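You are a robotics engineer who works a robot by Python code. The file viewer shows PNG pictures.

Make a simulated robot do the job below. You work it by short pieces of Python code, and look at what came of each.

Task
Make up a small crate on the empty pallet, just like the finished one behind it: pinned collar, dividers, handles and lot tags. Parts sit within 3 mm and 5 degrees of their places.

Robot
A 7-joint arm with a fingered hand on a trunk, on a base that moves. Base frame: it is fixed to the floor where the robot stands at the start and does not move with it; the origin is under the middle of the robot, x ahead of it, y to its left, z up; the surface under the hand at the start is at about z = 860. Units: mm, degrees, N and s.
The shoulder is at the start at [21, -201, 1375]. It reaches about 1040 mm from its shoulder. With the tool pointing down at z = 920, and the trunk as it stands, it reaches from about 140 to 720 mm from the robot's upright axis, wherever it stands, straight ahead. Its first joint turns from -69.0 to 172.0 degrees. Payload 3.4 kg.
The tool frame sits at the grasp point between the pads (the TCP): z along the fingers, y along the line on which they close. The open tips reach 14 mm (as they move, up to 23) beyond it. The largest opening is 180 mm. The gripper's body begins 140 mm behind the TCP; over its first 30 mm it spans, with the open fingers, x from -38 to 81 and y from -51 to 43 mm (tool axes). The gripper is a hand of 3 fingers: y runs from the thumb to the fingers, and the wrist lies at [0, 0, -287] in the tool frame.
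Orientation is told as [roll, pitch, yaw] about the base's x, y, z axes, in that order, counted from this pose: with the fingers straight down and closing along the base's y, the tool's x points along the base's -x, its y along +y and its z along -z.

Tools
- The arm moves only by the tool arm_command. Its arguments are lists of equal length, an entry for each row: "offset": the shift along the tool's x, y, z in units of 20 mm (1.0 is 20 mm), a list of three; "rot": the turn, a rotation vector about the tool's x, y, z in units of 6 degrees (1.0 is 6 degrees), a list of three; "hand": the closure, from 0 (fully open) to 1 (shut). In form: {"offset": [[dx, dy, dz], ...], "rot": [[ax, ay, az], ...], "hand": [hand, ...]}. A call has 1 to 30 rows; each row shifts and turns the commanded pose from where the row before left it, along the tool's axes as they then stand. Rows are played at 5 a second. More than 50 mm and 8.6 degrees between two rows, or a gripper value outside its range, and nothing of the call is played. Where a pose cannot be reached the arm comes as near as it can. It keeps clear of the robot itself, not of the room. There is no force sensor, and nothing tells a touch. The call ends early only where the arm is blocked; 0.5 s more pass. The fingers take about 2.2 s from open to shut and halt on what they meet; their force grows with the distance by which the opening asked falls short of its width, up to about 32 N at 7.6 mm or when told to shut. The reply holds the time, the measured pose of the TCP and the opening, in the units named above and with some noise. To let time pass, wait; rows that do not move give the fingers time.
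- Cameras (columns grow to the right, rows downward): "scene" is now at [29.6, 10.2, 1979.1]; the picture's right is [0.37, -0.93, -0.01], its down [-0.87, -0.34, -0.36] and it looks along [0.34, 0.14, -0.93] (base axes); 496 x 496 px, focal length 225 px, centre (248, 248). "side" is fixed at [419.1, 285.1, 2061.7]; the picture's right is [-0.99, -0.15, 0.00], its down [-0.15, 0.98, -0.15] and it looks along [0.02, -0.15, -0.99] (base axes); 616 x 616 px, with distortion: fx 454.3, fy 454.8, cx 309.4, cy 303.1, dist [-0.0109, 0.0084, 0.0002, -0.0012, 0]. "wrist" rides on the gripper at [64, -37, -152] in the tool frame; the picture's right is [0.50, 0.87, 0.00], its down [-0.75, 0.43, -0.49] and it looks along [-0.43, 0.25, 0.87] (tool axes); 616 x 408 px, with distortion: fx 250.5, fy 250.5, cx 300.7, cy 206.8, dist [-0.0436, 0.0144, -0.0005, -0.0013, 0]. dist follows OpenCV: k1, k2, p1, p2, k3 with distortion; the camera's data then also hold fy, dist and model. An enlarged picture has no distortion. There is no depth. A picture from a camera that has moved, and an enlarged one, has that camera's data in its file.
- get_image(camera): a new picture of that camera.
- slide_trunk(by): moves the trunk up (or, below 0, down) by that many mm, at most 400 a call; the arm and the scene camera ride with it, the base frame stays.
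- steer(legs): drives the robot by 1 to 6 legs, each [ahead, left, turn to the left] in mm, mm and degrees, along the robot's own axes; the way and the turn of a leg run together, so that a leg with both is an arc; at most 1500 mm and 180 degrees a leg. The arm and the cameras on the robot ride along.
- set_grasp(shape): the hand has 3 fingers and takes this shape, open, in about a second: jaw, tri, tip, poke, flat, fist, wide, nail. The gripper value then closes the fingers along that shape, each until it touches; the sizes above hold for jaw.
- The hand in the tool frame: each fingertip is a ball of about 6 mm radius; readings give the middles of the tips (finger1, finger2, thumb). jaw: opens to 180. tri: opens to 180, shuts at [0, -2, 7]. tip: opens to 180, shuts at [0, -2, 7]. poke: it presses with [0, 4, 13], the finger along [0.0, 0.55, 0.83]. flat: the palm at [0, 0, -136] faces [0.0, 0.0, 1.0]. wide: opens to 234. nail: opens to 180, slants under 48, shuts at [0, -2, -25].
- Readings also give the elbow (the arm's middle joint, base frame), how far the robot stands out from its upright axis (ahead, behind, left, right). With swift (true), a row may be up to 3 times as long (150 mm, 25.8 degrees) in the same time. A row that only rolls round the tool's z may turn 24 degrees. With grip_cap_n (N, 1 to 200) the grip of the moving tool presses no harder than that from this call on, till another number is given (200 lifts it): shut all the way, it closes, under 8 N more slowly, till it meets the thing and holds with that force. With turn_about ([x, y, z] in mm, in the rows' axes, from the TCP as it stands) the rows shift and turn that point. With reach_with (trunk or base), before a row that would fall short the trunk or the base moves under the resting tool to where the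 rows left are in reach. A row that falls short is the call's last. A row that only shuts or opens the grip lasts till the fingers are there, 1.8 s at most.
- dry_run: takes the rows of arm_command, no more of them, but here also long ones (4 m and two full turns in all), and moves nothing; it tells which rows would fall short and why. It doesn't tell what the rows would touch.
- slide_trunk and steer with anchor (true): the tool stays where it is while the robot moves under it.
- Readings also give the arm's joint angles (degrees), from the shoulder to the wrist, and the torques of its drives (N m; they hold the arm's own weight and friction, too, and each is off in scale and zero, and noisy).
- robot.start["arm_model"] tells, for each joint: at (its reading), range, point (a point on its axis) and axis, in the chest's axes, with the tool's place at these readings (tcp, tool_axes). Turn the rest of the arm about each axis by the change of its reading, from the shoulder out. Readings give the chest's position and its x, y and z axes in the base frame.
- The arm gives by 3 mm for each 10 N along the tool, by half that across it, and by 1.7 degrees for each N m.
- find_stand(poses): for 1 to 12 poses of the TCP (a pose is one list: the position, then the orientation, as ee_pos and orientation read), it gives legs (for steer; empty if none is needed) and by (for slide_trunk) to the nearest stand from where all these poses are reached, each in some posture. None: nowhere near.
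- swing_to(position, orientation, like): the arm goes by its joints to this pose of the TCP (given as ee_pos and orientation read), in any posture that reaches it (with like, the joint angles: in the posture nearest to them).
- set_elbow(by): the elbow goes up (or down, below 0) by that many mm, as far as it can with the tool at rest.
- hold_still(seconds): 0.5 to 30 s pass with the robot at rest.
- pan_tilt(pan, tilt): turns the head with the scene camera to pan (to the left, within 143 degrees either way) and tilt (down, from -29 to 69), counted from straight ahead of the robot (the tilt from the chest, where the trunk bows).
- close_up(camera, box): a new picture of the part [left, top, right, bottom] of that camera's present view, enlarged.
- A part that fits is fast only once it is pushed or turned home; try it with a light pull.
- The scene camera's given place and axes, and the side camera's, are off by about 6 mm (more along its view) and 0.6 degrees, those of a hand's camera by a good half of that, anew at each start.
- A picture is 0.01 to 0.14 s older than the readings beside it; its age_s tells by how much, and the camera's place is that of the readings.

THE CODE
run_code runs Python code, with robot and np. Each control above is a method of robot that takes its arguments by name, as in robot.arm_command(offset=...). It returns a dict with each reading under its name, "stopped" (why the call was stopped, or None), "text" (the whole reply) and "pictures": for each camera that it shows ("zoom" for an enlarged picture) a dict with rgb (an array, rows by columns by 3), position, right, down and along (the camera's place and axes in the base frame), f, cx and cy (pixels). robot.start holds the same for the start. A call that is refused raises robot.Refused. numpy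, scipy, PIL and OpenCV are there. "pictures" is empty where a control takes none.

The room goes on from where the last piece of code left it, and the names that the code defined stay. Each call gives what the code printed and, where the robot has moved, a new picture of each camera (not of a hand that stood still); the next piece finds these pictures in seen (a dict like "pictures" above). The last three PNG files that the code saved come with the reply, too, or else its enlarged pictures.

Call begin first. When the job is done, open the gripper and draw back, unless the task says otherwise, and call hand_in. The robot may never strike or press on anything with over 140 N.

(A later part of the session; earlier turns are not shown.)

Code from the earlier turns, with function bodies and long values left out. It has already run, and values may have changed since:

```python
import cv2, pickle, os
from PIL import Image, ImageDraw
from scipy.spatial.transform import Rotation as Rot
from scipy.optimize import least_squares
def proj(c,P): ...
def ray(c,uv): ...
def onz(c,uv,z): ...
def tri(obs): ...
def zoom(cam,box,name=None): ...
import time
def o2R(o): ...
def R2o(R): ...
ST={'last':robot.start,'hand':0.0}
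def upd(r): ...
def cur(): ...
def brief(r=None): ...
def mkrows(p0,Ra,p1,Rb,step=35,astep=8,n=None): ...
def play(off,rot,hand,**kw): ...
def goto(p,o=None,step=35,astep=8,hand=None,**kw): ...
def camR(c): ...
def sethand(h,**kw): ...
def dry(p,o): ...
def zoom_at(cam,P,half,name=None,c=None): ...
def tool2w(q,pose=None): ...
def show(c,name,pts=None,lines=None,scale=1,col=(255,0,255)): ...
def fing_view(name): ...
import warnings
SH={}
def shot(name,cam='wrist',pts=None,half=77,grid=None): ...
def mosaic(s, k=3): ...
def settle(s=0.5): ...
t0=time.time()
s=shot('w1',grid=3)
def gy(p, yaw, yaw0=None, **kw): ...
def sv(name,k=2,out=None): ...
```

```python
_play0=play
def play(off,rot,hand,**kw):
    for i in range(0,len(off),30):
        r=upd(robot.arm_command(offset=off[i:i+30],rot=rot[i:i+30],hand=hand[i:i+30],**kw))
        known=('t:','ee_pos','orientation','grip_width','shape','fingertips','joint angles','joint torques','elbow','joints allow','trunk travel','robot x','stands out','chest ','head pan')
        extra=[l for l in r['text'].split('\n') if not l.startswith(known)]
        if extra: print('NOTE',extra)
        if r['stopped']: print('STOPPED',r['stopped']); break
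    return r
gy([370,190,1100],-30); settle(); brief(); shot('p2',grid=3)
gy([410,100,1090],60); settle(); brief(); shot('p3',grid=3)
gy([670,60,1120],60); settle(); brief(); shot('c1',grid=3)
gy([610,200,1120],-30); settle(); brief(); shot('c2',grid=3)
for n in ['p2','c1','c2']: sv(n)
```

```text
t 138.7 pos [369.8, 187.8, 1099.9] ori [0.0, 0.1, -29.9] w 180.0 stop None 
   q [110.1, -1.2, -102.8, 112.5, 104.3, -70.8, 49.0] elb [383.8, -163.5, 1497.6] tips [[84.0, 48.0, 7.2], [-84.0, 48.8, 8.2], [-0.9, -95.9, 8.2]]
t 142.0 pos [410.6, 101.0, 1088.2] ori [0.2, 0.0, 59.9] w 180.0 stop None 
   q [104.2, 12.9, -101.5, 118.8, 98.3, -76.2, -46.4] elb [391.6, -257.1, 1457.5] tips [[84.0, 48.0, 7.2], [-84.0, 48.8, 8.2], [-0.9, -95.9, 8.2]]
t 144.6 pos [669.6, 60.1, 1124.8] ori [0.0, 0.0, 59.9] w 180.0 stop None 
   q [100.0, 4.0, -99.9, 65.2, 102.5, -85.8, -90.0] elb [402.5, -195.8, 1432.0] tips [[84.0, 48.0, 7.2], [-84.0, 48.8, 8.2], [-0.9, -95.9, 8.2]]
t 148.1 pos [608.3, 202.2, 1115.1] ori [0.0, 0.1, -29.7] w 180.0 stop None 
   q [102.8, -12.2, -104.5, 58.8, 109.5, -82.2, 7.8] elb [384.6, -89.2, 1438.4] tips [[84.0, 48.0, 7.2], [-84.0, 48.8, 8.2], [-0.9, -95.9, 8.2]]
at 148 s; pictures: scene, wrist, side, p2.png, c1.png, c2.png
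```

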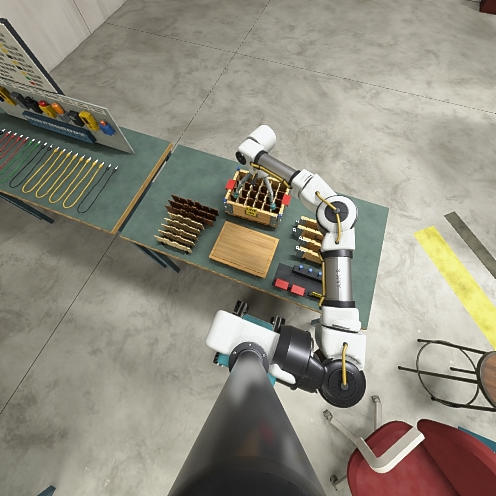

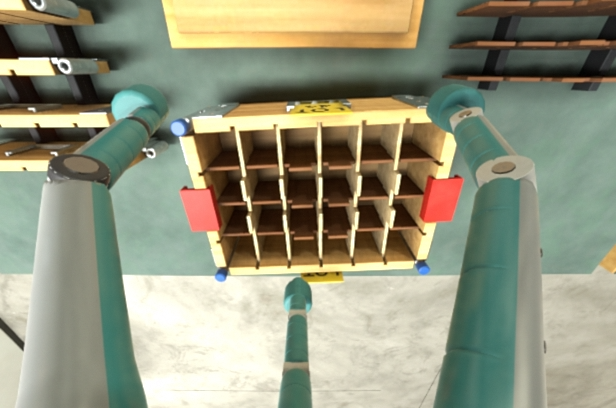

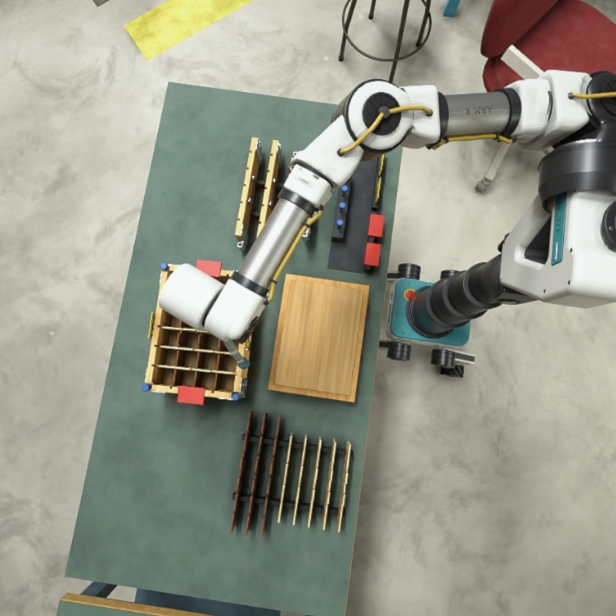

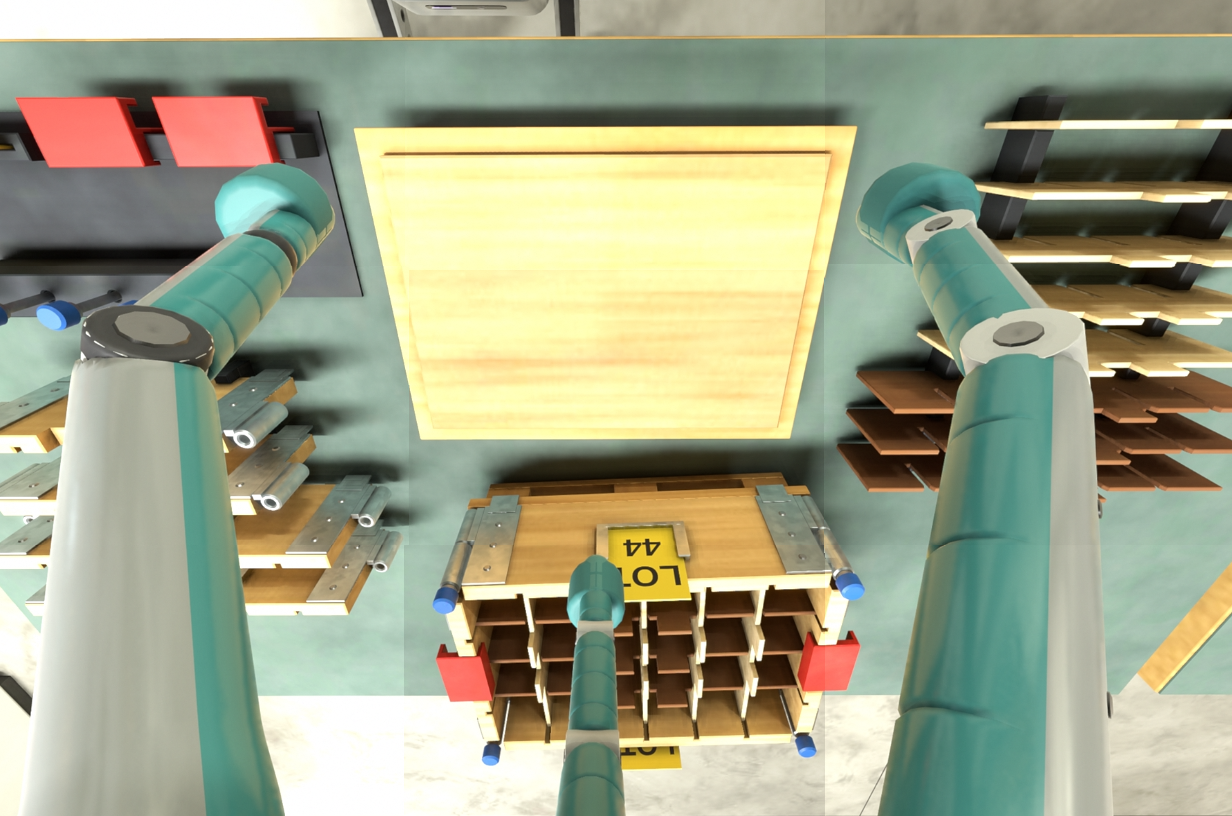

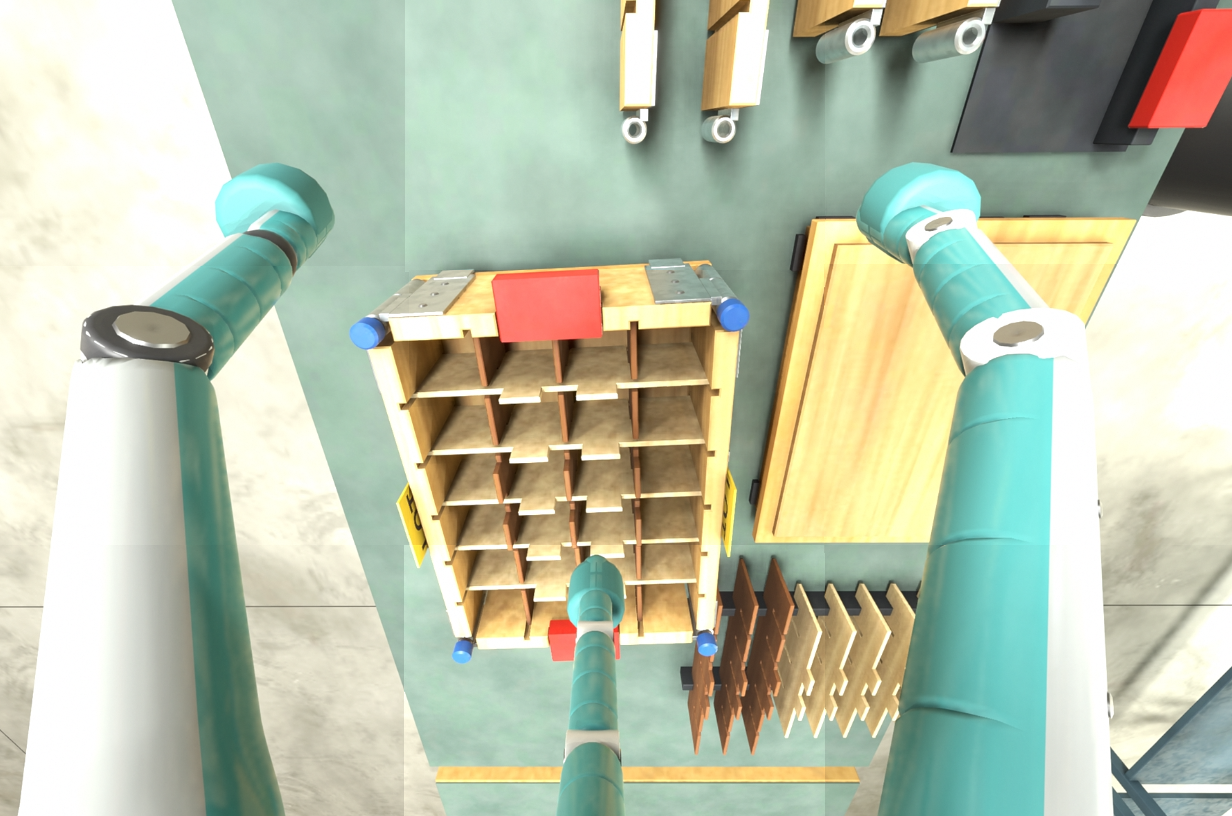

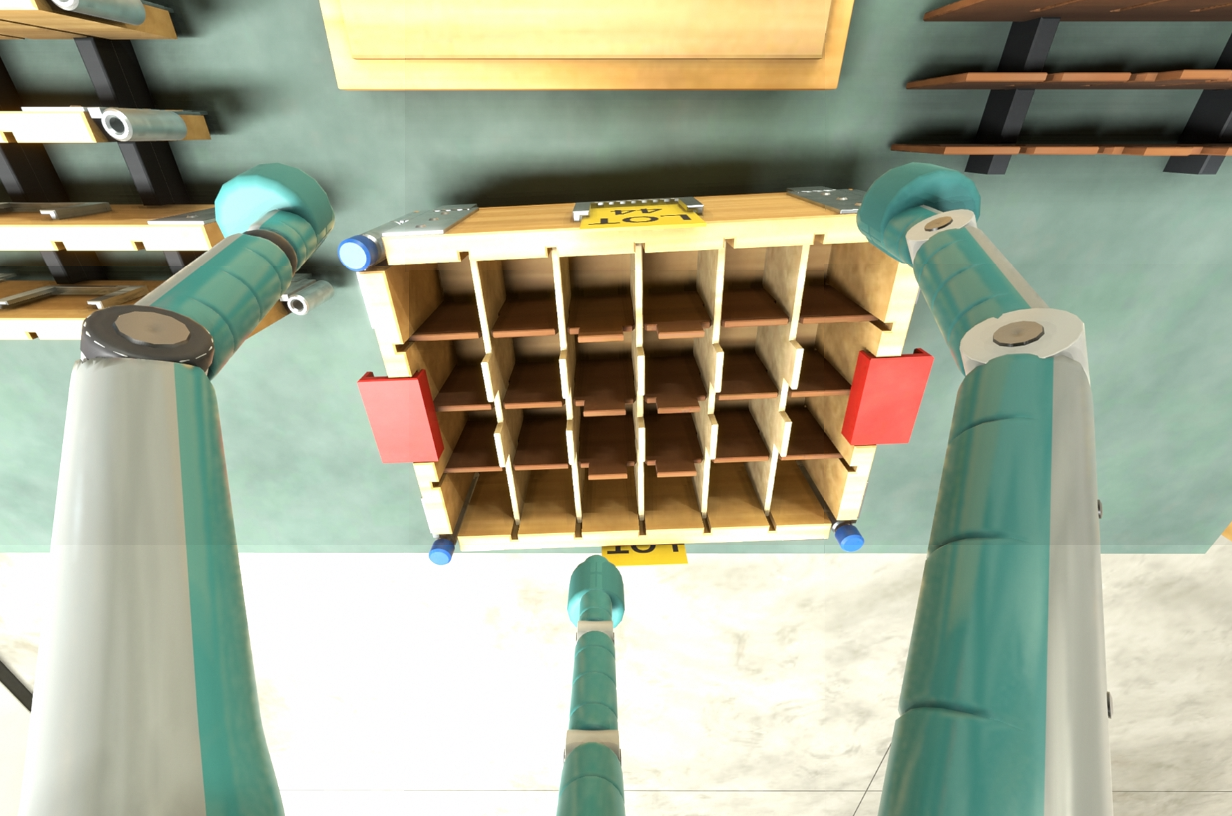

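```python
def mc(name,k=2):
    f=SH[name]['full']
    return {'position':f['position'],'right':f['right'],'down':f['down'],'along':f['along'],'f':f['f']*k,'cx':f['cx']*k,'cy':f['cy']*k}
def T(label,**o):
    P,e=tri([(mc(n),uv) for n,uv in o.items()]); print(label,P,[float(x) for x in e]); return P
T('deck near-y',p2=(355,128),c1=(1136,219),p1=(448,444),s2=(403,135),s1=(277,401))
T('deck far-y',p2=(421,439),c1=(812,219),c2=(338,89),p1=(724,443),s2=(835,131),s1=(305,28),w2=(861,368))
T('deck far+y',p2=(790,437),c1=(755,542),c2=(838,88))
T('plate near-y',p2=(385,155),s2=(424,101),s1=(247,383))
T('plate far-y',c2=(352,58),s2=(812,98),s1=(252,44),c1=(835,243))
T('plate far+y',c2=(822,56),p2=(778,427),c1=(777,531))
T('SW1 k+',w2=(762,353),w3=(403,175),s1=(445,188),s2=(764,350),w4=(381,443))
T('SW1 k-',w2=(412,355),w3=(462,499),s1=(843,338),s2=(721,622),w4=(667,524))
T('SW2 k+',w2=(748,432),w3=(513,174),s1=(473,47),s2=(874,350),w4=(394,373))
T('SW2 k-',w2=(427,434),w3=(540,499),s2=(797,621),w4=(700,466))
T('SW1 in+y',w2=(741,369),w3=(425,199),s1=(473,181),w4=(403,438))
T('SW1 out+y',w2=(744,347),w3=(397,199),s1=(466,213),w4=(397,458))
T('SW1 in-y',w2=(430,370),w3=(472,491),s1=(838,323),w4=(660,515))
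T('LW1 k+',w2=(777,464),w3=(619,85),c1=(722,129),p1=(810,509),s2=(1064,246))
T('LW2 k+',w2=(766,518),w3=(722,85),c1=(634,130),p1=(877,509))
T('LW1 in+y',w2=(780,511),w3=(640,107),w4=(353,262))
T('LW1 out+y',w2=(781,493),w3=(610,107),w4=(352,286))
T('LW1 in-y',w2=(398,513),w3=(627,533),w4=(785,408),s1=(1072,114))
T('LW2 in+y',w2=(766,567),w3=(757,107),w4=(364,153))
T('LW2 in-y',w2=(415,569),w3=(702,533),w4=(835,328))
T('LW2 bot in+y',w4=(422,148),c2=(319,283))
T('pin0',w2=(432,201),w3=(339,464),s1=(722,446))
T('pin1',w2=(519,201),w3=(320,406),s1=(652,422),s2=(601,539))
T('pin2',w2=(607,201),w3=(298,340),s1=(578,399),s2=(601,485))
T('pin3',w2=(695,201),s1=(499,373),s2=(601,420))
T('mat far+y',w2=(820,206),w3=(328,63),s1=(384,249),s2=(623,206),p1=(593,456),p2=(362,295),c1=(952,152))
T('mat far-y',w3=(425,495),s1=(823,404),s2=(622,587),w4=(700,524))
T('crate pin near-y',p2=(443,604),c1=(733,315),c2=(355,253),p1=(896,485))
T('crate pin far-y',p2=(490,758),c1=(366,333),c2=(440,553))
T('crate pin far+y',p2=(808,749),c1=(461,655),c2=(851,540))
T('crate pin near+y',p2=(852,588),c1=(708,647))
T('handle1 top a',p2=(152,97),s2=(424,369))
T('handle1 top b',p2=(262,97),s2=(398,245),w3=(68,88))
T('handle1 top c',p2=(272,165),s2=(466,244),w3=(151,88))
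T('handle1 top d',p2=(178,165),s2=(475,343),w3=(187,201))
pickle.dump(SH,open('sh.pkl','wb'))
```

```text
deck near-y [296.75  44.71 904.42] [4.49, 6.06, 2.13, 3.71, 5.21]
deck far-y [518.98  43.58 902.65] [3.27, 5.31, 5.82, 2.08, 5.75, 4.49, 0.77]
deck far+y [514.17 345.53 901.84] [0.72, 1.79, 2.32]
plate near-y [311.61  61.99 913.08] [4.32, 1.5, 2.82]
plate far-y [503.7   59.44 914.28] [4.53, 4.56, 5.86, 6.91]
plate far+y [498.5  328.76 908.7 ] [2.05, 2.77, 3.13]
SW1 k+ [483.81 -47.47 958.39] [3.3, 1.73, 2.57, 1.84, 2.83]
SW1 k- [ 484.73 -259.24  959.36] [3.83, 1.53, 3.32, 1.49, 3.21]
SW2 k+ [540.16 -47.66 958.81] [3.57, 2.06, 2.52, 1.6, 2.1]
SW2 k- [ 539.87 -260.1   958.7 ] [3.61, 1.29, 0.93, 3.15]
SW1 in+y [492.99 -59.   958.49] [3.19, 1.68, 1.56, 0.93]
SW1 out+y [478.26 -59.05 960.49] [3.82, 1.17, 1.45, 1.93]
SW1 in-y [ 492.88 -249.69  961.47] [3.23, 0.71, 1.68, 3.01]
LW1 k+ [597.92  -7.66 935.04] [14.69, 5.17, 8.85, 12.43, 29.78]
LW2 k+ [649.62 -10.39 918.52] [0.78, 4.93, 5.7, 0.82]
LW1 in+y [603.04 -17.59 962.67] [2.42, 1.04, 1.97]
LW1 out+y [588.6  -17.95 960.42] [3.14, 1.13, 2.27]
LW1 in-y [ 604.25 -289.18  963.25] [4.83, 1.89, 3.06, 3.51]
LW2 in+y [659.43 -17.62 962.26] [3.15, 1.42, 2.59]
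LW2 in-y [ 659.87 -289.72  962.02] [3.22, 1.13, 2.18]
LW2 bot in+y [650.25 -18.5  868.35] [9.62, 9.62]
pin0 [ 397.57 -237.24  947.6 ] [3.04, 2.36, 1.27]
pin1 [ 397.88 -189.7   948.36] [3.26, 2.81, 2.03, 0.68]
pin2 [ 398.02 -142.25  950.02] [3.11, 2.71, 1.99, 0.95]
pin3 [398.62 -95.64 949.29] [2.23, 2.86, 0.8]
mat far+y [412.42   5.13 861.63] [0.56, 4.15, 4.27, 3.11, 0.83, 5.81, 6.82]
mat far-y [ 417.51 -332.49  863.41] [2.06, 1.07, 1.51, 1.9]
crate pin near-y [ 594.46   76.34 1002.51] [1.69, 1.05, 4.19, 4.38]
crate pin far-y [ 805.01   86.01 1001.34] [1.39, 2.19, 3.45]
crate pin far+y [ 791.23  381.02 1000.84] [1.09, 2.14, 3.16]
crate pin near+y [ 579.28  368.96 1002.46] [0.54, 0.54]
handle1 top a [276.8  -92.13 883.66] [1.75, 1.75]
handle1 top b [280.73  -7.79 903.51] [3.25, 1.84, 1.45]
handle1 top c [319.4  -10.   899.33] [8.97, 2.99, 6.3]
handle1 top d [317.77 -69.66 900.73] [6.59, 1.74, 5.15]
at 148 s; pictures: none, as the robot has not moved
```

```python
gy([400,180,1120],-30); gy([400,180,975],-30); settle(); brief()
s=shot('d2',grid=3,pts=[[590,76,950],[580,222,960],[690,70,1000]],half=52)
for i,p in enumerate(s['pics'][9:11]): Image.fromarray(p['rgb']).resize((924,616),Image.BICUBIC).save('a%d.png'%i)
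gy([370,170,975],-120); settle(); brief()
s=shot('d1',grid=3,pts=[[300,-20,890],[398,-100,920],[300,-250,900]],half=52)
Image.fromarray(s['pics'][9]['rgb']).resize((924,616),Image.BICUBIC).save('a2.png')
```

```text
t 151.9 pos [399.9, 181.6, 974.4] ori [0.0, -0.1, -30.2] w 180.0 stop None 
   q [103.6, -5.3, -117.9, 107.1, 95.3, -58.7, 47.8] elb [392.7, -136.9, 1444.8] tips [[84.0, 48.0, 7.2], [-84.0, 48.8, 8.2], [-0.9, -95.9, 8.2]]
t 155.2 pos [369.6, 170.5, 975.8] ori [-0.3, 0.3, -120.0] w 180.0 stop None 
   q [108.1, -6.0, -120.7, 113.5, 95.3, -53.4, 142.9] elb [385.9, -133.9, 1471.2] tips [[84.0, 48.0, 7.2], [-84.0, 48.8, 8.2], [-0.9, -95.9, 8.2]]
at 155 s; pictures: scene, wrist, side, a0.png, a1.png, a2.png
```

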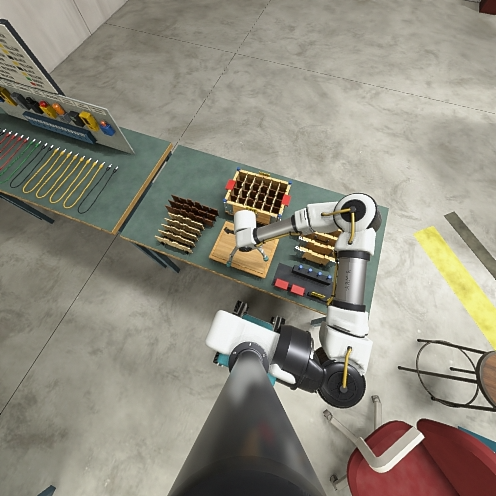

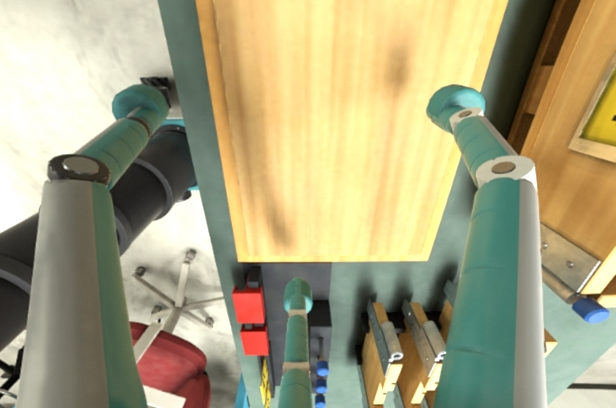

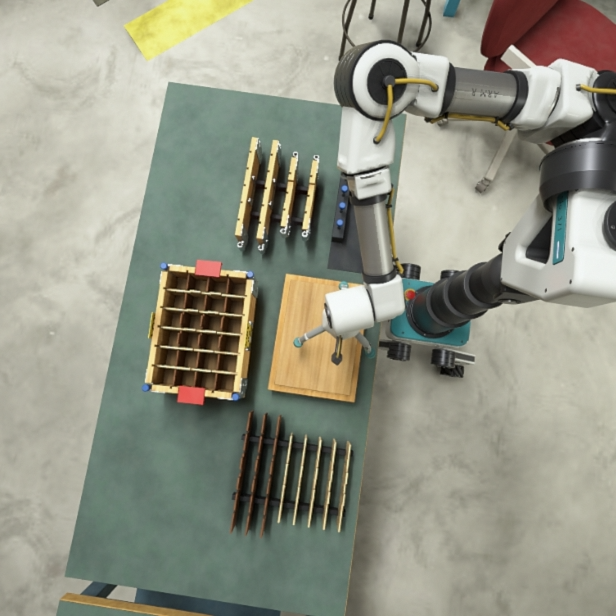

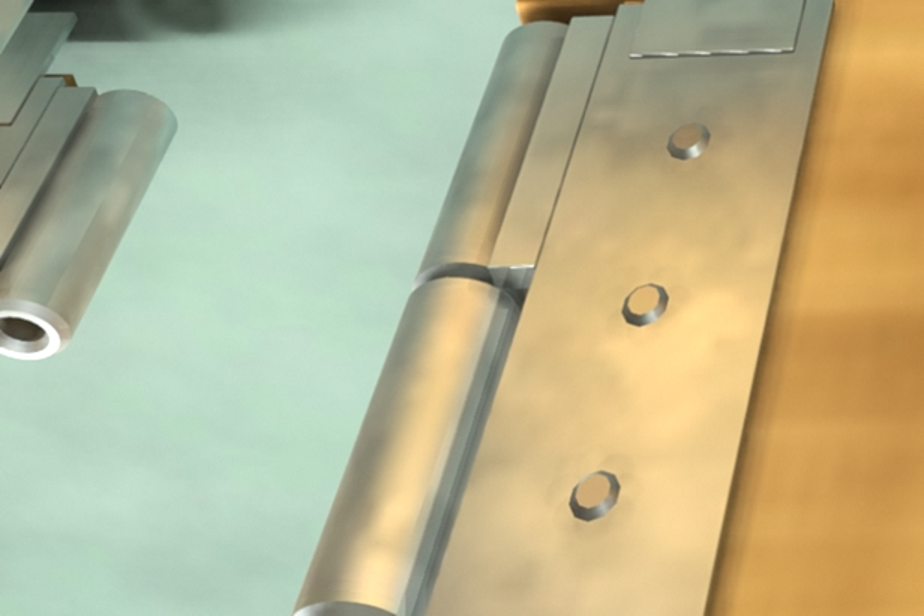

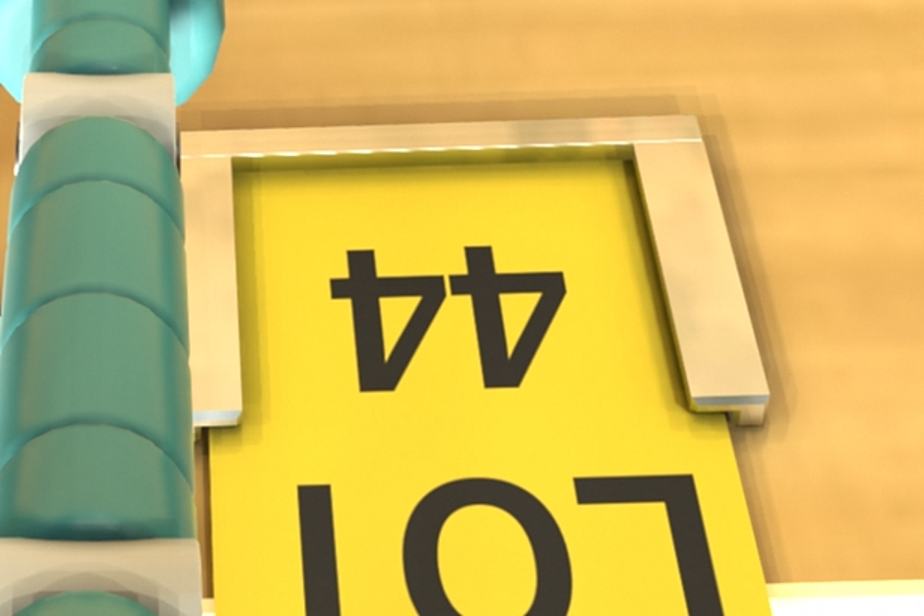

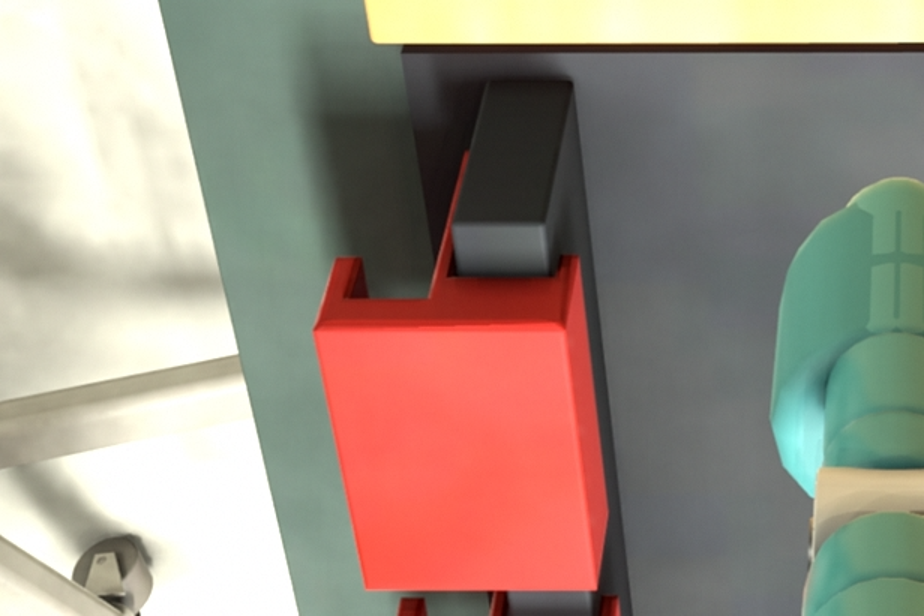

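```python
OBS={
'deck near-y':dict(p2=(355,128),c1=(1136,219),p1=(448,444),s2=(403,135),s1=(277,401)),
'deck far-y':dict(p2=(421,439),c1=(812,219),c2=(338,89),p1=(724,443),s2=(835,131),s1=(305,28),w2=(861,368)),
'deck far+y':dict(p2=(790,437),c1=(755,542),c2=(838,88)),
'plate near-y':dict(p2=(385,155),s2=(424,101),s1=(247,383)),
'plate far-y':dict(c2=(352,58),s2=(812,98),s1=(252,44),c1=(835,243)),
'plate far+y':dict(c2=(822,56),p2=(778,427),c1=(777,531)),
'SW1 k+':dict(w2=(762,353),w3=(403,175),s1=(445,188),s2=(764,350),w4=(381,443)),
'SW1 k-':dict(w2=(412,355),w3=(462,499),s1=(843,338),s2=(721,622),w4=(667,524)),
'SW2 k+':dict(w2=(748,432),w3=(513,174),s1=(473,47),s2=(874,350),w4=(394,373)),
'SW2 k-':dict(w2=(427,434),w3=(540,499),s2=(797,621),w4=(700,466)),
'SW1 in+y':dict(w2=(741,369),w3=(425,199),s1=(473,181),w4=(403,438)),
'SW1 out+y':dict(w2=(744,347),w3=(397,199),s1=(466,213),w4=(397,458)),
'SW1 in-y':dict(w2=(430,370),w3=(472,491),s1=(838,323),w4=(660,515)),
'LW1 k+':dict(w2=(777,464),w3=(619,85),c1=(722,129),p1=(810,509)),
'LW2 k+':dict(w2=(766,518),w3=(722,85),c1=(634,130),p1=(877,509),s2=(1064,246)),
'LW1 in+y':dict(w2=(780,511),w3=(640,107),w4=(353,262)),
'LW1 out+y':dict(w2=(781,493),w3=(610,107),w4=(352,286)),
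'LW1 in-y':dict(w2=(398,513),w3=(627,533),w4=(785,408),s1=(1072,114)),
'LW2 in+y':dict(w2=(766,567),w3=(757,107),w4=(364,153)),
'LW2 in-y':dict(w2=(415,569),w3=(702,533),w4=(835,328)),
'pin0':dict(w2=(432,201),w3=(339,464),s1=(722,446)),
'pin1':dict(w2=(519,201),w3=(320,406),s1=(652,422),s2=(601,539)),
'pin2':dict(w2=(607,201),w3=(298,340),s1=(578,399),s2=(601,485)),
'pin3':dict(w2=(695,201),s1=(499,373),s2=(601,420)),
'mat far+y':dict(w2=(820,206),w3=(328,63),s1=(384,249),s2=(623,206),p1=(593,456),p2=(362,295),c1=(952,152)),
'mat far-y':dict(w3=(425,495),s1=(823,404),s2=(622,587),w4=(700,524)),
'cpin near-y':dict(p2=(443,604),c1=(733,315),c2=(355,253),p1=(896,485)),
'cpin far-y':dict(p2=(490,758),c1=(366,333),c2=(440,553)),
'cpin far+y':dict(p2=(808,749),c1=(461,655),c2=(851,540)),
'cpin near+y':dict(p2=(852,588),c1=(708,647)),
'h top b':dict(p2=(262,97),s2=(398,245),w3=(68,88)),
}
names=sorted({n for o in OBS.values() for n in o}); keys=list(OBS)
X0=np.array([tri([(mc(n),uv) for n,uv in OBS[k].items()])[0] for k in keys])
def adj(c,he,sh):
    R=camR(c); p=c['position']+R@he[:3]+sh[:3]
    R=R@Rot.from_rotvec(np.radians(he[3:])).as_matrix()@Rot.from_rotvec(np.radians(sh[3:])).as_matrix()
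    d=dict(c); d.update(position=p,right=R[:,0],down=R[:,1],along=R[:,2]); return d
def res(x):
    he=x[:6]; sh=x[6:6+6*len(names)].reshape(-1,6); X=x[6+6*len(names):].reshape(-1,3)
    cs={n:adj(mc(n),he,sh[i]) for i,n in enumerate(names)}
    r=[(proj(cs[n],X[j])[0]-uv)/1.0 for j,k in enumerate(keys) for n,uv in OBS[k].items()]
    return np.concatenate(r+[he/[4,4,4,.5,.5,.5],(sh/[.8,.8,.8,.06,.06,.06]).ravel()])
sol=least_squares(res,np.concatenate([np.zeros(6+6*len(names)),X0.ravel()]),loss='soft_l1')
x=sol.x; print('he',x[:6]); print(dict(zip(names,x[6:6+6*len(names)].reshape(-1,6).round(2).tolist())))
HE0=x[:6].copy(); SH0=dict(zip(names,x[6:6+6*len(names)].reshape(-1,6)))
X=x[6+6*len(names):].reshape(-1,3); r=res(x); i=0
for j,k in enumerate(keys):
    n=len(OBS[k]); print(k,X[j],np.linalg.norm(r[i:i+2*n].reshape(-1,2),axis=1).round(1)); i+=2*n
print(os.cpu_count())
try:
    import numba; print('numba')
except Exception as e: print(e)
```

```text
he [ 2.77  4.11  1.17 -0.07 -0.11 -0.16]
{'c1': [-0.32, 1.5, -1.18, 0.0, -0.01, 0.02], 'c2': [0.51, 0.05, 0.82, -0.05, 0.03, -0.03], 'p1': [-0.52, -0.03, -0.01, 0.0, -0.02, -0.01], 'p2': [0.58, -0.43, 0.1, 0.01, -0.0, -0.02], 's1': [0.92, -0.09, -0.57, 0.03, -0.0, 0.03], 's2': [0.19, 0.07, 0.28, 0.0, -0.03, -0.01], 'w2': [-1.0, 0.14, -0.47, 0.02, -0.01, 0.02], 'w3': [-1.84, 0.09, 0.46, -0.01, 0.02, -0.0], 'w4': [0.46, -0.8, 0.21, -0.02, 0.02, -0.0]}
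deck near-y [299.56  43.58 908.89] [0.8 0.7 0.7 0.6 1. ]
deck far-y [520.14  43.36 906.29] [1.  2.4 1.3 0.3 4.2 3.7 0.4]
deck far+y [516.98 345.26 907.78] [0.8 0.7 0.7]
plate near-y [313.99  58.86 914.89] [2.4 2.1 2.4]
plate far-y [505.22  59.16 916.14] [0.2 5.3 2.5 1.5]
plate far+y [502.2  329.49 915.53] [0.4 0.7 5.2]
SW1 k+ [484.   -51.01 964.68] [0.7 0.6 1.4 1.  1.1]
SW1 k- [ 485.82 -258.79  965.66] [1.  0.2 2.3 0.7 1. ]
SW2 k+ [539.39 -50.92 964.64] [0.6 0.6 0.5 1.  0.3]
SW2 k- [ 540.65 -259.34  964.9 ] [0.6 0.5 0.8 0.7]
SW1 in+y [493.09 -62.39 965.66] [1.1 0.4 2.6 2.6]
SW1 out+y [478.6  -62.74 967.53] [0.4 2.2 1.  0.8]
SW1 in-y [ 493.78 -249.03  968.67] [0.9 1.6 1.  0.4]
LW1 k+ [593.6  -10.37 923.38] [0.2 0.6 0.8 0.3]
LW2 k+ [648.37  -9.86 924.03] [0.8 0.6 0.4 0.3 2.1]
LW1 in+y [601.68 -21.6  969.07] [1.7 0.6 0.3]
LW1 out+y [587.44 -21.73 966.93] [0.5 0.9 0.7]
LW1 in-y [ 603.14 -286.79  970.63] [3.  0.7 0.9 0.6]
LW2 in+y [657.04 -21.22 968.44] [0.3 0.9 0.8]
LW2 in-y [ 658.34 -287.26  970.02] [0.3 0.7 0.3]
pin0 [ 401.14 -235.12  957.23] [0.4 0.3 0.4]
pin1 [ 400.75 -189.26  956.36] [1.3 1.  0.3 0.8]
pin2 [ 400.69 -143.02  957.95] [0.8 1.  0.4 0.4]
pin3 [400.77 -96.95 957.79] [0.6 0.4 0.3]
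mat far+y [414.23   3.95 866.84] [2.  0.7 1.2 0.6 0.1 1.6 0.3]
mat far-y [ 418.67 -332.73  870.23] [0.6 1.  0.9 1.7]
cpin near-y [ 594.97   79.43 1008.91] [1.1 0.2 0.4 0.3]
cpin far-y [ 801.81   90.53 1008.35] [0.7 0.2 0.6]
cpin far+y [ 787.74  379.43 1007.38] [0.6 1.2 1.1]
cpin near+y [ 578.44  367.33 1007.92] [0.4 0.6]
h top b [284.16 -10.9  906.5 ] [3.7 1.2 2.8]
2
No module named 'numba'
at 155 s; pictures: none, as the robot has not moved
```

```python
src=r'''
import numpy as np, cv2
from scipy.spatial.transform import Rotation as Rot
from scipy.ndimage import map_coordinates, gaussian_filter1d
from PIL import Image, ImageDraw
class TD(dict):
    log=None
    def __getitem__(s,k):
        if s.log is not None: s.log.add(k)
        return dict.__getitem__(s,k)
K6=['x','y','z','a','b','c']
def rv(v):
    v=np.radians(np.array(v,float)); return cv2.Rodrigues(v)[0]
def T4(R=None,p=None):
    M=np.eye(4)
    if R is not None: M[:3,:3]=R
    if p is not None: M[:3,3]=p
    return M
def inv4(M): return T4(M[:3,:3].T,-M[:3,:3].T@M[:3,3])
def Rz(a): return rv([0,0,a])
def d6(P,n): return T4(rv([P[n+'.a'],P[n+'.b'],P[n+'.c']]),[P[n+'.x'],P[n+'.y'],P[n+'.z']])
def set6(P,n,v=(0,)*6):
    for k,a in zip(K6,v): P[n+'.'+k]=float(a)
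def get6(P,n): return np.array([P[n+'.'+k] for k in K6])
def k6(n): return [n+'.'+k for k in K6]
def v6(M): return np.concatenate([M[:3,3],np.degrees(Rot.from_matrix(M[:3,:3]).as_rotvec())])
def camrep(s):
    f=s['full']; R=np.stack([f['right'],f['down'],f['along']],1); u,_,vt=np.linalg.svd(R); return T4(u@vt,f['position'])
def campose(P,s):
    if 'rep' not in s: s['rep']=camrep(s)
    M=s['rep']@d6(P,'he_'+s['cam'])
    if s['cam']!='side' or s.get('own'): M=M@d6(P,'S'+s['name'])
    return M
class Obj:
    # pose(P) -> 4x4 in the world, or (held) in the wrist camera's frame
    def __init__(s,name,geom,pose,held=False,use=True): s.name=name;s.geom=geom;s.pose=pose;s.held=held;s.use=use
def prims(g):
    a=np.array([q[:6] for q in g],float)
    lo=np.minimum(a[:,0::2],a[:,1::2]); hi=np.maximum(a[:,0::2],a[:,1::2]); return lo,hi
def box(x0,x1,y0,y1,z0,z1,m=1,e=1): return (x0,x1,y0,y1,z0,z1,0,m,e)
def cyl(x,y,r,z0,z1,m=1,e=1): return (x-r,x+r,y-r,y+r,z0,z1,1,m,e)
def ring(x,y,r,z): return (x-r,x+r,y-r,y+r,z,z,2,0,1)
def obj2cam(P,s,o,cache=None):
    C=campose(P,s)
    if o.held:
        if s['cam']=='wrist': return o.pose(P)
        return inv4(C)@campose(P,s['mate'])@o.pose(P)
    return inv4(C)@o.pose(P)
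def cast(items,D):
    N=len(D); tb=np.full(N,1e9); code=np.zeros(N,np.int64)
    for oi,(M,lo,hi,ty,mat) in enumerate(items):
        Mi=inv4(M); o=Mi[:3,3]; d=D@Mi[:3,:3].T; d=np.where(np.abs(d)<1e-9,1e-9,d)
        a=(lo.min(0)-1-o)/d; b=(hi.max(0)+1-o)/d
        t0=np.minimum(a,b).max(1); t1=np.maximum(a,b).min(1)
        idx=np.nonzero((t0<t1)&(t1>0)&(t0<tb))[0]
        if not len(idx): continue
        d=d[idx]; di=1/d
        for j in range(len(lo)):
            if ty[j]==2: continue
            if ty[j]==0:
                a=(lo[j]+.004-o)*di; b=(hi[j]-.004-o)*di
                mn=np.minimum(a,b); t0=mn.max(1); t1=np.maximum(a,b).min(1)
                h=np.nonzero((t0<t1)&(t0>0)&(t0<tb[idx]))[0]
                if not len(h): continue
                ax=mn[h].argmax(1); pl=np.where(d[h,ax]>0,lo[j][ax],hi[j][ax])
                tb[idx[h]]=t0[h]; code[idx[h]]=(((oi+1)*16+mat[j])*4+ax)*100000+np.round(pl*20+50000).astype(np.int64)
            else:
                c=(lo[j]+hi[j])/2; r=(hi[j][0]-lo[j][0])/2-.004
                ox=o[0]-c[0];oy=o[1]-c[1]; A=d[:,0]**2+d[:,1]**2; B=ox*d[:,0]+oy*d[:,1]; C=ox*ox+oy*oy-r*r
                ds=B*B-A*C; ok=ds>0; sq=np.sqrt(np.maximum(ds,0)); s0=(-B-sq)/A; s1=(-B+sq)/A
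                a=(lo[j][2]+.004-o[2])*di[:,2]; b=(hi[j][2]-.004-o[2])*di[:,2]; z0=np.minimum(a,b); z1=np.maximum(a,b)
                t0=np.maximum(s0,z0); t1=np.minimum(s1,z1)
                h=np.nonzero(ok&(t0<t1)&(t0>0)&(t0<tb[idx]))[0]
                if not len(h): continue
                tb[idx[h]]=t0[h]; code[idx[h]]=(((oi+1)*16+mat[j])*4+3)*100000+j*2+(z0[h]>s0[h])
    return tb,code
def capsule_block(X,caps):
    out=np.zeros(len(X),bool); L=np.linalg.norm(X,axis=1); D=X/L[:,None]
    for a,b,r in caps:
        n=max(1,int(np.linalg.norm(b-a)/(0.6*r)))
        for c in np.linspace(a,b,n+1):
            t=np.clip(D@c,0,L); out|=np.linalg.norm(D*t[:,None]-c,axis=1)<r
    return out
def edge_samples(lo,hi,ty,use,Mi,step):
    J=[];W=[];Tn=[];E=[];eid=0; cam=Mi[:3,3]
    for j in range(len(lo)):
        if not use[j]: continue
        sz=hi[j]-lo[j]
        if ty[j]==0:
            for ax in range(3):
                if sz[ax]<2: continue
                n=max(1,int(sz[ax]/step)); t=(np.arange(n)+.5)/n; o=[k for k in range(3) if k!=ax]
                for u in(0,1):
                    for v in(0,1):
                        w=np.zeros((n,3)); w[:,ax]=t; w[:,o[0]]=u; w[:,o[1]]=v
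                        tn=np.zeros((n,3)); tn[:,ax]=1
                        J.append(np.full(n,j));W.append(w);Tn.append(tn);E.append(np.full(n,eid));eid+=1
        else:
            r=sz[0]/2; n=max(12,int(2*np.pi*r/step*1.5)); th=np.arange(n)*2*np.pi/n
            for zz in ((0,1) if ty[j]==1 else (1,)):
                J.append(np.full(n,j));W.append(np.stack([(np.cos(th)+1)/2,(np.sin(th)+1)/2,np.full(n,zz)],1));Tn.append(np.stack([-np.sin(th),np.cos(th),0*th],1));E.append(np.full(n,eid));eid+=1
            if ty[j]==1:
                c=(lo[j]+hi[j])/2; v=cam[:2]-c[:2]; dd=np.linalg.norm(v)
                if dd>r*1.5 and sz[2]>2:
                    for sg in(-1,1):
                        a=np.arctan2(v[1],v[0])+sg*np.arccos(r/dd); n=max(1,int(sz[2]/step)); t=(np.arange(n)+.5)/n
                        J.append(np.full(n,j));W.append(np.stack([np.full(n,(np.cos(a)+1)/2),np.full(n,(np.sin(a)+1)/2),t],1));Tn.append(np.tile([0,0,1.],(n,1)));E.append(np.full(n,eid));eid+=1
    if not J: return None
    return np.concatenate(J),np.concatenate(W),np.concatenate(Tn),np.concatenate(E)
PO=0.5
def measure(P,s,objs,rad,step=3.0,clean=2.0,thr=3.0,mm=False):
    items=[];gs=[]
    for o in objs:
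        g=o.geom(P); lo,hi=prims(g); gs.append(g)
        items.append((obj2cam(P,s,o),lo,hi,[q[6] for q in g],[q[7] for q in g]))
    caps=s['capsf'](P,s) if s.get('capsf') else []
    out=[]
    for oi,o in enumerate(objs):
        if not o.use: continue
        M,lo,hi,ty,mat=items[oi]
        es=edge_samples(lo,hi,ty,[q[8] for q in gs[oi]],inv4(M),step*(1 if s['cam']=='wrist' else 1.3))
        if es is None: continue
        J,W,Tn,E=es
        X=(lo[J]+W*(hi[J]-lo[J]))@M[:3,:3].T+M[:3,3]; Tn=Tn@M[:3,:3].T
        z=np.maximum(X[:,2],1e-3); x=X[:,:2]/z[:,None]
        tile=np.full(len(X),-1); F=np.zeros(len(X))
        for ti,p in enumerate(s['pics']):
            h,w=p['rgb'].shape[:2]; u=p['f']*x[:,0]+p['cx']; v=p['f']*x[:,1]+p['cy']
            ok=(X[:,2]>20)&(u>4)&(u<w-4)&(v>4)&(v<h-4)&(p['f']>F); tile[ok]=ti; F[ok]=p['f']
        t2=(Tn[:,:2]-x*Tn[:,2:3]); tl=np.linalg.norm(t2,axis=1)
        k=np.nonzero((tile>=0)&(tl>0.2))[0]
        if not len(k): continue
        k=k[~capsule_block(X[k],caps)]
        if not len(k): continue
        L=np.linalg.norm(X[k],axis=1); tb,_=cast(items,X[k]/L[:,None]); k=k[tb>L-0.15]
        if not len(k): continue
        t2=t2[k]/tl[k,None]; n2=np.stack([-t2[:,1],t2[:,0]],1); x=x[k];F=F[k];tile=tile[k];J=J[k];W=W[k];E=E[k];z=z[k]
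        DD=[]
        for e in(-clean,-.3,.3,clean):
            d=np.concatenate([x+n2*(e/F[:,None]),np.ones((len(k),1))],1); DD.append(d/np.linalg.norm(d,axis=1)[:,None])
        cd=cast(items,np.concatenate(DD))[1].reshape(4,-1)
        isr=np.array(ty)[J]==2
        ok=((cd[1]!=cd[2])|isr)&(cd[0]==cd[1])&(cd[2]==cd[3])
        x,n2,t2,F,tile,J,W,E,z=[a[ok] for a in(x,n2,t2,F,tile,J,W,E,z)]
        if not len(x): continue
        off=np.full(len(x),np.nan); mag=np.zeros(len(x))
        for ti in set(tile.tolist()):
            p=s['pics'][ti]; q=np.nonzero(tile==ti)[0]
            r_=float(np.clip(rad*p['f']/np.median(z[q]),2,30)) if mm else rad
            ss=np.arange(-np.ceil(r_)-2,np.ceil(r_)+2.01,.5); uv=x[q]*p['f']+[p['cx']-PO,p['cy']-PO]
            prof=0; img=p['rgb'].astype(np.float32)
            for tt in(-2,-1,0,1,2):
                pts=uv[:,None,:]+n2[q][:,None,:]*ss[None,:,None]+t2[q][:,None,:]*tt
                prof=prof+cv2.remap(img,pts[...,0].astype(np.float32),pts[...,1].astype(np.float32),cv2.INTER_LINEAR,borderMode=cv2.BORDER_REPLICATE)/5
            g=np.linalg.norm(gaussian_filter1d(prof,1.4,axis=1,order=1,mode='nearest'),axis=2)*2
            pk=np.zeros_like(g,bool); pk[:,1:-1]=(g[:,1:-1]>=g[:,:-2])&(g[:,1:-1]>g[:,2:])&(g[:,1:-1]>thr)
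            sc=np.where(pk&(np.abs(ss)<=r_)[None],np.sqrt(g)*np.exp(-.5*(ss/(0.7*r_))**2)[None],0)
            b=np.clip(sc.argmax(1),1,len(ss)-2); ar=np.arange(len(q)); good=sc.max(1)>0
            y0,y1,y2=g[ar,b-1],g[ar,b],g[ar,b+1]; de=np.clip(.5*(y0-y2)/np.minimum(y0-2*y1+y2,-1e-6),-1,1)
            off[q]=np.where(good,ss[b]+.5*de,np.nan); mag[q]=y1
        fnd=~np.isnan(off)
        cnt=np.bincount(E)[E]
        w=np.minimum(1,mag/12)/np.sqrt(np.maximum(1,cnt/6))
        out.append(dict(s=s,o=o,J=J[fnd],W=W[fnd],n=n2[fnd],F=F[fnd],tile=tile[fnd],E=E[fnd],w=w[fnd],z=z[fnd],
                        obs=(x+n2*(np.nan_to_num(off)/F)[:,None])[fnd],allx=x,alltile=tile,allt=t2))
    return out
def gres(P,g,lohi=None,M=None):
    lo,hi=lohi or prims(g['o'].geom(P)); M=obj2cam(P,g['s'],g['o']) if M is None else M
    X=(lo[g['J']]+g['W']*(hi[g['J']]-lo[g['J']]))@M[:3,:3].T+M[:3,3]
    return ((X[:,:2]/X[:,2:3]-g['obs'])*g['n']).sum(1)*g['F']
def solve(P,G,free,prior,c=1.0,iters=4,sig=1.0,extra=None):
    G=[g for g in G if len(g['J'])]; free=list(free); ix={k:i for i,k in enumerate(free)}; n=len(free)
    for g in G:
        P.log=set(); g['o'].geom(P); g['dg']=[k for k in P.log if k in ix]
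        P.log=set(); obj2cam(P,g['s'],g['o']); g['dm']=[k for k in P.log if k in ix]; P.log=None
    for it in range(iters):
        A=np.zeros((n,n)); b=np.zeros(n); gc={}
        def geo(o,k):
            if (id(o.geom),k) not in gc: gc[id(o.geom),k]=prims(o.geom(P))
            return gc[id(o.geom),k]
        for g in G:
            lh=geo(g['o'],None); M=obj2cam(P,g['s'],g['o']); r=gres(P,g,lh,M); g['r']=r
            ks=list(set(g['dg'])|set(g['dm']))
            if not ks: continue
            Jm=np.zeros((len(r),len(ks)))
            for i,k in enumerate(ks):
                v=P[k]; P[k]=v+.01
                Jm[:,i]=(gres(P,g,geo(g['o'],k) if k in g['dg'] else lh,None if k in g['dm'] else M)-r)/.01; P[k]=v
            w=g['w']**2/sig**2/(1+(r/c)**2); I=[ix[k] for k in ks]
            A[np.ix_(I,I)]+=Jm.T@(Jm*w[:,None]); b[I]-=Jm.T@(w*r)
        if extra:
            r=extra(P); Jm=np.zeros((len(r),n))
            for k,i in ix.items():
                v=P[k]; P[k]=v+.01; Jm[:,i]=(extra(P)-r)/.01; P[k]=v
            A+=Jm.T@Jm; b-=Jm.T@r
        for k,i in ix.items():
            m,s_=prior.get(k,(P[k],5.)); A[i,i]+=1/s_**2; b[i]-=(P[k]-m)/s_**2
        dx=np.linalg.solve(A,b)
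        for k,i in ix.items(): P[k]=P[k]+dx[i]
    for g in G: g['r']=gres(P,g)
    return dict(zip(free,np.sqrt(np.diag(np.linalg.inv(A)))))
def overlay(P,s,G,ti=None,k=2,crop=None,scale=1.5,mosaic=None):
    if ti is None:
        c=mosaic(s,k); img=c['rgb']; f,cx,cy=c['f'],c['cx'],c['cy']; scale=1
    else:
        p=s['pics'][ti]; img=cv2.resize(p['rgb'],None,fx=scale,fy=scale,interpolation=cv2.INTER_CUBIC); f,cx,cy=p['f']*scale,p['cx']*scale,p['cy']*scale
    img=np.ascontiguousarray(img)
    for g in G:
        if g['s'] is not s: continue
        uv=g['allx']*f+[cx-.5,cy-.5]
        for (u,v),t in zip(uv,g['allt']):
            cv2.line(img,(int((u-t[0]*1.5)*16),int((v-t[1]*1.5)*16)),(int((u+t[0]*1.5)*16),int((v+t[1]*1.5)*16)),(255,0,255),1,cv2.LINE_AA,4)
    if crop: img=img[crop[1]:crop[3],crop[0]:crop[2]]
    return img
'''
open('vis.py','w').write(src); exec(src)
msrc=r'''
def g_pallet(P):
    DX,DY,PX,PY=P['DX'],P['DY'],P['PX'],P['PY']
    return [box(-DX,DX,-DY,DY,-P['DT'],0),box(-PX,PX,-PY,PY,0,P['PH']),box(-DX+3,DX-3,-DY+3,DY-3,-40,-P['DT'],2,0)]
def g_wall(P,long):
    T,H,gd,gw=P['T']/2,P['H'],P['gd'],P['gw']/2
    L=P['LL'] if long else P['SL']; K=P['KY'] if long else P['KX']
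    gs=[i*P['lp'] for i in(-2,-1,0,1,2)] if long else [i*P['dp'] for i in(-1,0,1)]
    ed=[-L]+[v for q in gs for v in(q-gw,q+gw)]+[L]; g=[]
    if long:
        g.append(box(-T,T-gd,-L,L,0,H))
        for i in range(0,len(ed),2): g.append(box(T-gd,T,ed[i],ed[i+1],0,H))
    else:
        nw,nd=P['nw'],P['nd']
        g+=[box(-T,T-gd,-L,-nw,0,H),box(-T,T-gd,nw,L,0,H),box(-T,T-gd,-nw,nw,0,H-nd)]
        g+=[box(T-gd,T,ed[0],ed[1],0,H),box(T-gd,T,ed[2],-nw,0,H),box(T-gd,T,-nw,ed[3],0,H-nd),box(T-gd,T,ed[4],nw,0,H-nd),box(T-gd,T,nw,ed[5],0,H),box(T-gd,T,ed[6],ed[7],0,H)]
    z0,z1=(P['k0'],P['k1']) if long else (P['k2'],P['k3'])
    for s in(-1,1):
        g.append(box(-T-P['pt'],-T,s*(L-P['pw']),s*(L-P['pe']),P['pz0'],H-P['pz1'],2))
        g.append(box(-T-P['tx1'],-T-P['tx0'],s*(L-P['ty0']),s*(L-P['ty1']),-P['tz0'],P['tz1'],3))
        g.append(cyl(P['kx'],s*K,P['kr'],z0,z1,4))
        g.append(ring(P['kx'],s*K,P['kc'],z1+.01))
        g.append(box(-T-P['pt'],-T+2.5,s*(L-1),s*(K-4),z0,z1-.02,5,0))
    if long:
        a,b,c=P['hy1'],P['hy0'],P['hy2']; x1,x0=P['hx1'],P['hx0']
        g.append(box(-T-x1,-T,-a,a,P['hz0'],P['hz1'],6))
        for s in(-1,1):
            g.append(box(-T-x1,-T,s*b,s*a,P['hz1'],P['hz2'],6)); g.append(box(-T-x1,-T-x0,s*c,s*b,P['hz1'],P['hz2'],6))
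    return g
def g_long(P): return g_wall(P,True)
def g_short(P): return g_wall(P,False)
def g_pin(P): return [cyl(0,0,P['phr'],0,P['phh'],1),cyl(0,0,P['psr'],-P['psl'],0,2)]
def g_mat(P): return [box(-P['MX'],P['MX'],-P['MY'],P['MY'],-1,0)]
def g_block(P): return [box(-P['BX'],P['BX'],-P['BY'],P['BY'],-P['BZ'],0)]
'''
open('model.py','w').write(msrc); exec(msrc)
P=TD(DX=110,DY=151,DT=8,PX=94.5,PY=135.3,PH=8,T=14.3,H=90,gd=5,gw=5,LL=133,SL=93.3,KY=144.5,KX=104,lp=45,dp=47,nw=31,nd=10,
 k0=2,k1=44,k2=46,k3=87,pt=1.5,pw=35,pe=0,pz0=0,pz1=0,tx0=1.5,tx1=3,ty0=31,ty1=4,tz0=9,tz1=6,kx=-1,kr=6.7,kc=4.8,
 hy1=36,hy0=32,hy2=27,hx1=6,hx0=4.5,hz0=30,hz1=34,hz2=64,phr=8,phh=12,psr=3,psl=80,MX=65,MY=168,BX=14,BY=92,BZ=45)
set6(P,'he_wrist',HE0); set6(P,'he_side'); set6(P,'he_scene')
for n in SH: set6(P,'S'+n,np.concatenate([camrep(SH[n])[:3,:3].T@SH0[n][:3],SH0[n][3:]]) if n in SH0 else np.zeros(6))
def wobj(name,geom,p,yaw,**kw):
    B=T4(Rz(yaw),p); set6(P,name)
    o=Obj(name,geom,lambda P,B=B,name=name:B@d6(P,name),**kw); o.B=B; return o
O={}
O['pal']=wobj('pal',g_pallet,[408.3,194,907.5],0.6)
O['SW1']=wobj('SW1',g_short,[486,-155.3,877.5],0.4)
O['SW2']=wobj('SW2',g_short,[541,-155.3,877.5],0.4)
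O['LW1']=wobj('LW1',g_long,[595.3,-154.4,878.5],0.3)
O['LW2']=wobj('LW2',g_long,[650.3,-154.4,878.5],0.3)
for i,y in enumerate([-235.1,-189.2,-143,-97]): O['pin%d'%i]=wobj('pin%d'%i,g_pin,[400.8,y,945.5],0)
O['mat']=wobj('mat',g_mat,[351,-165,868],0.7)
O['cpal']=wobj('cpal',g_pallet,[690.7,229.2,907.5],3.0)
def slot(P,k):
    WX=P['KX']+P['kx']; WY=P['KY']+P['kx']
    return {'N':T4(Rz(0),[-WX,0,0]),'F':T4(Rz(180),[WX,0,0]),'R':T4(Rz(90),[0,-WY,0]),'L':T4(Rz(-90),[0,WY,0])}[k]
for k in 'NFRL': O['c'+k]=Obj('c'+k,g_long if k in 'NF' else g_short,lambda P,k=k:O['cpal'].pose(P)@slot(P,k))
for i,(a,b) in enumerate([(-1,-1),(1,-1),(1,1),(-1,1)]):
    O['cpin%d'%i]=Obj('cpin%d'%i,g_pin,lambda P,a=a,b=b:O['cpal'].pose(P)@T4(None,[a*P['KX'],b*P['KY'],P['cpz']]))
P['cpz']=88.5
O['cin']=Obj('cin',lambda P:[box(-95,95,-135,135,8,82,1,0),box(-40,40,-100,100,8,100,1,0),box(-31,31,-175,-133,50,95,1,0),box(-31,31,133,175,50,95,1,0),box(-113,-111,-31,31,34,100,1,0),box(111,113,-31,31,34,100,1,0)],lambda P:O['cpal'].pose(P),use=False)
# tool frame in the nominal camera frame
Rtc=np.array([[0.50,0.866,0],[-0.754,0.4353,-0.4923],[-0.4263,0.2462,0.8704]]).T
u_,_,vt_=np.linalg.svd(Rtc); TC=T4(u_@vt_,[64,-37,-152])
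def tips_caps(tips):
    caps=[]
    for t,az in zip(tips,[30,150,270]):
        e=np.array([np.cos(np.radians(az)),np.sin(np.radians(az)),0]); t=np.array(t,float); r=t@e
        b=np.array([30,-136.]); q=np.array([r+7,t[2]-1]); d=np.linalg.norm(q-b); L1,L2=69,87
        al=np.arccos(np.clip((L1**2+d*d-L2**2)/(2*L1*d),-1,1)); th=np.arctan2(q[0]-b[0],q[1]-b[1])+al
        m=b+L1*np.array([np.sin(th),np.cos(th)]); f=lambda v:e*v[0]+[0,0,v[1]]
        q2=q+(m-q)/L2*10
        caps+=[(f(b),f(m),12),(f(m),f(q),11),(f(q2),f(q),16.5)]
    return caps
def capsf(P,s):
    if s['cam']=='wrist':
        M=inv4(TC@d6(P,'he_wrist')); caps=tips_caps(s['rd']['fingertips'])
    else:
        rd=s['rd']; Tt=T4(o2R(rd['orientation']),rd['ee_pos']); M=inv4(campose(P,s))
        w=lambda v:Tt[:3,:3]@np.array(v,float)+Tt[:3,3]
        caps=[(w(a),w(b),r+3) for a,b,r in tips_caps(rd['fingertips'])]
        el=np.array(rd['elbow']); sh=np.array(rd['chest position'])+np.array(rd['chest axes']).T@[17,-193,2]
        caps+=[(w([0,0,-160]),w([0,0,-290]),52),(w([0,0,-290]),w([0,0,-310]),95),(w([0,0,-287]),el,65),(el,sh,80),(w([30,-17,-170]),w([70,-40,-165]),25)]
    return [(M[:3,:3]@a+M[:3,3],M[:3,:3]@b+M[:3,3],r) for a,b,r in caps]
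for s in SH.values(): s['capsf']=capsf
def draw_caps(img,P,s,k):
    f=s['full']
    for a,b,r in capsf(P,s):
        for c in np.linspace(a,b,5):
            if c[2]>r: cv2.circle(img,(int(k*(f['f']*c[0]/c[2]+f['cx'])),int(k*(f['f']*c[1]/c[2]+f['cy']))),int(k*f['f']*r/c[2]),(255,255,0),1)
    return img
t0=time.time(); G=measure(P,SH['w2'],list(O.values()),6); print(time.time()-t0,sum(len(g['J']) for g in G))
Image.fromarray(draw_caps(overlay(P,SH['w2'],G,mosaic=mosaic),P,SH['w2'],2)).save('a0.png')
Image.fromarray(overlay(P,SH['w2'],G,ti=4,scale=2)).save('a1.png')
```

```text
0.7573597431182861 2391
at 155 s; pictures: a0.png, a1.png
```

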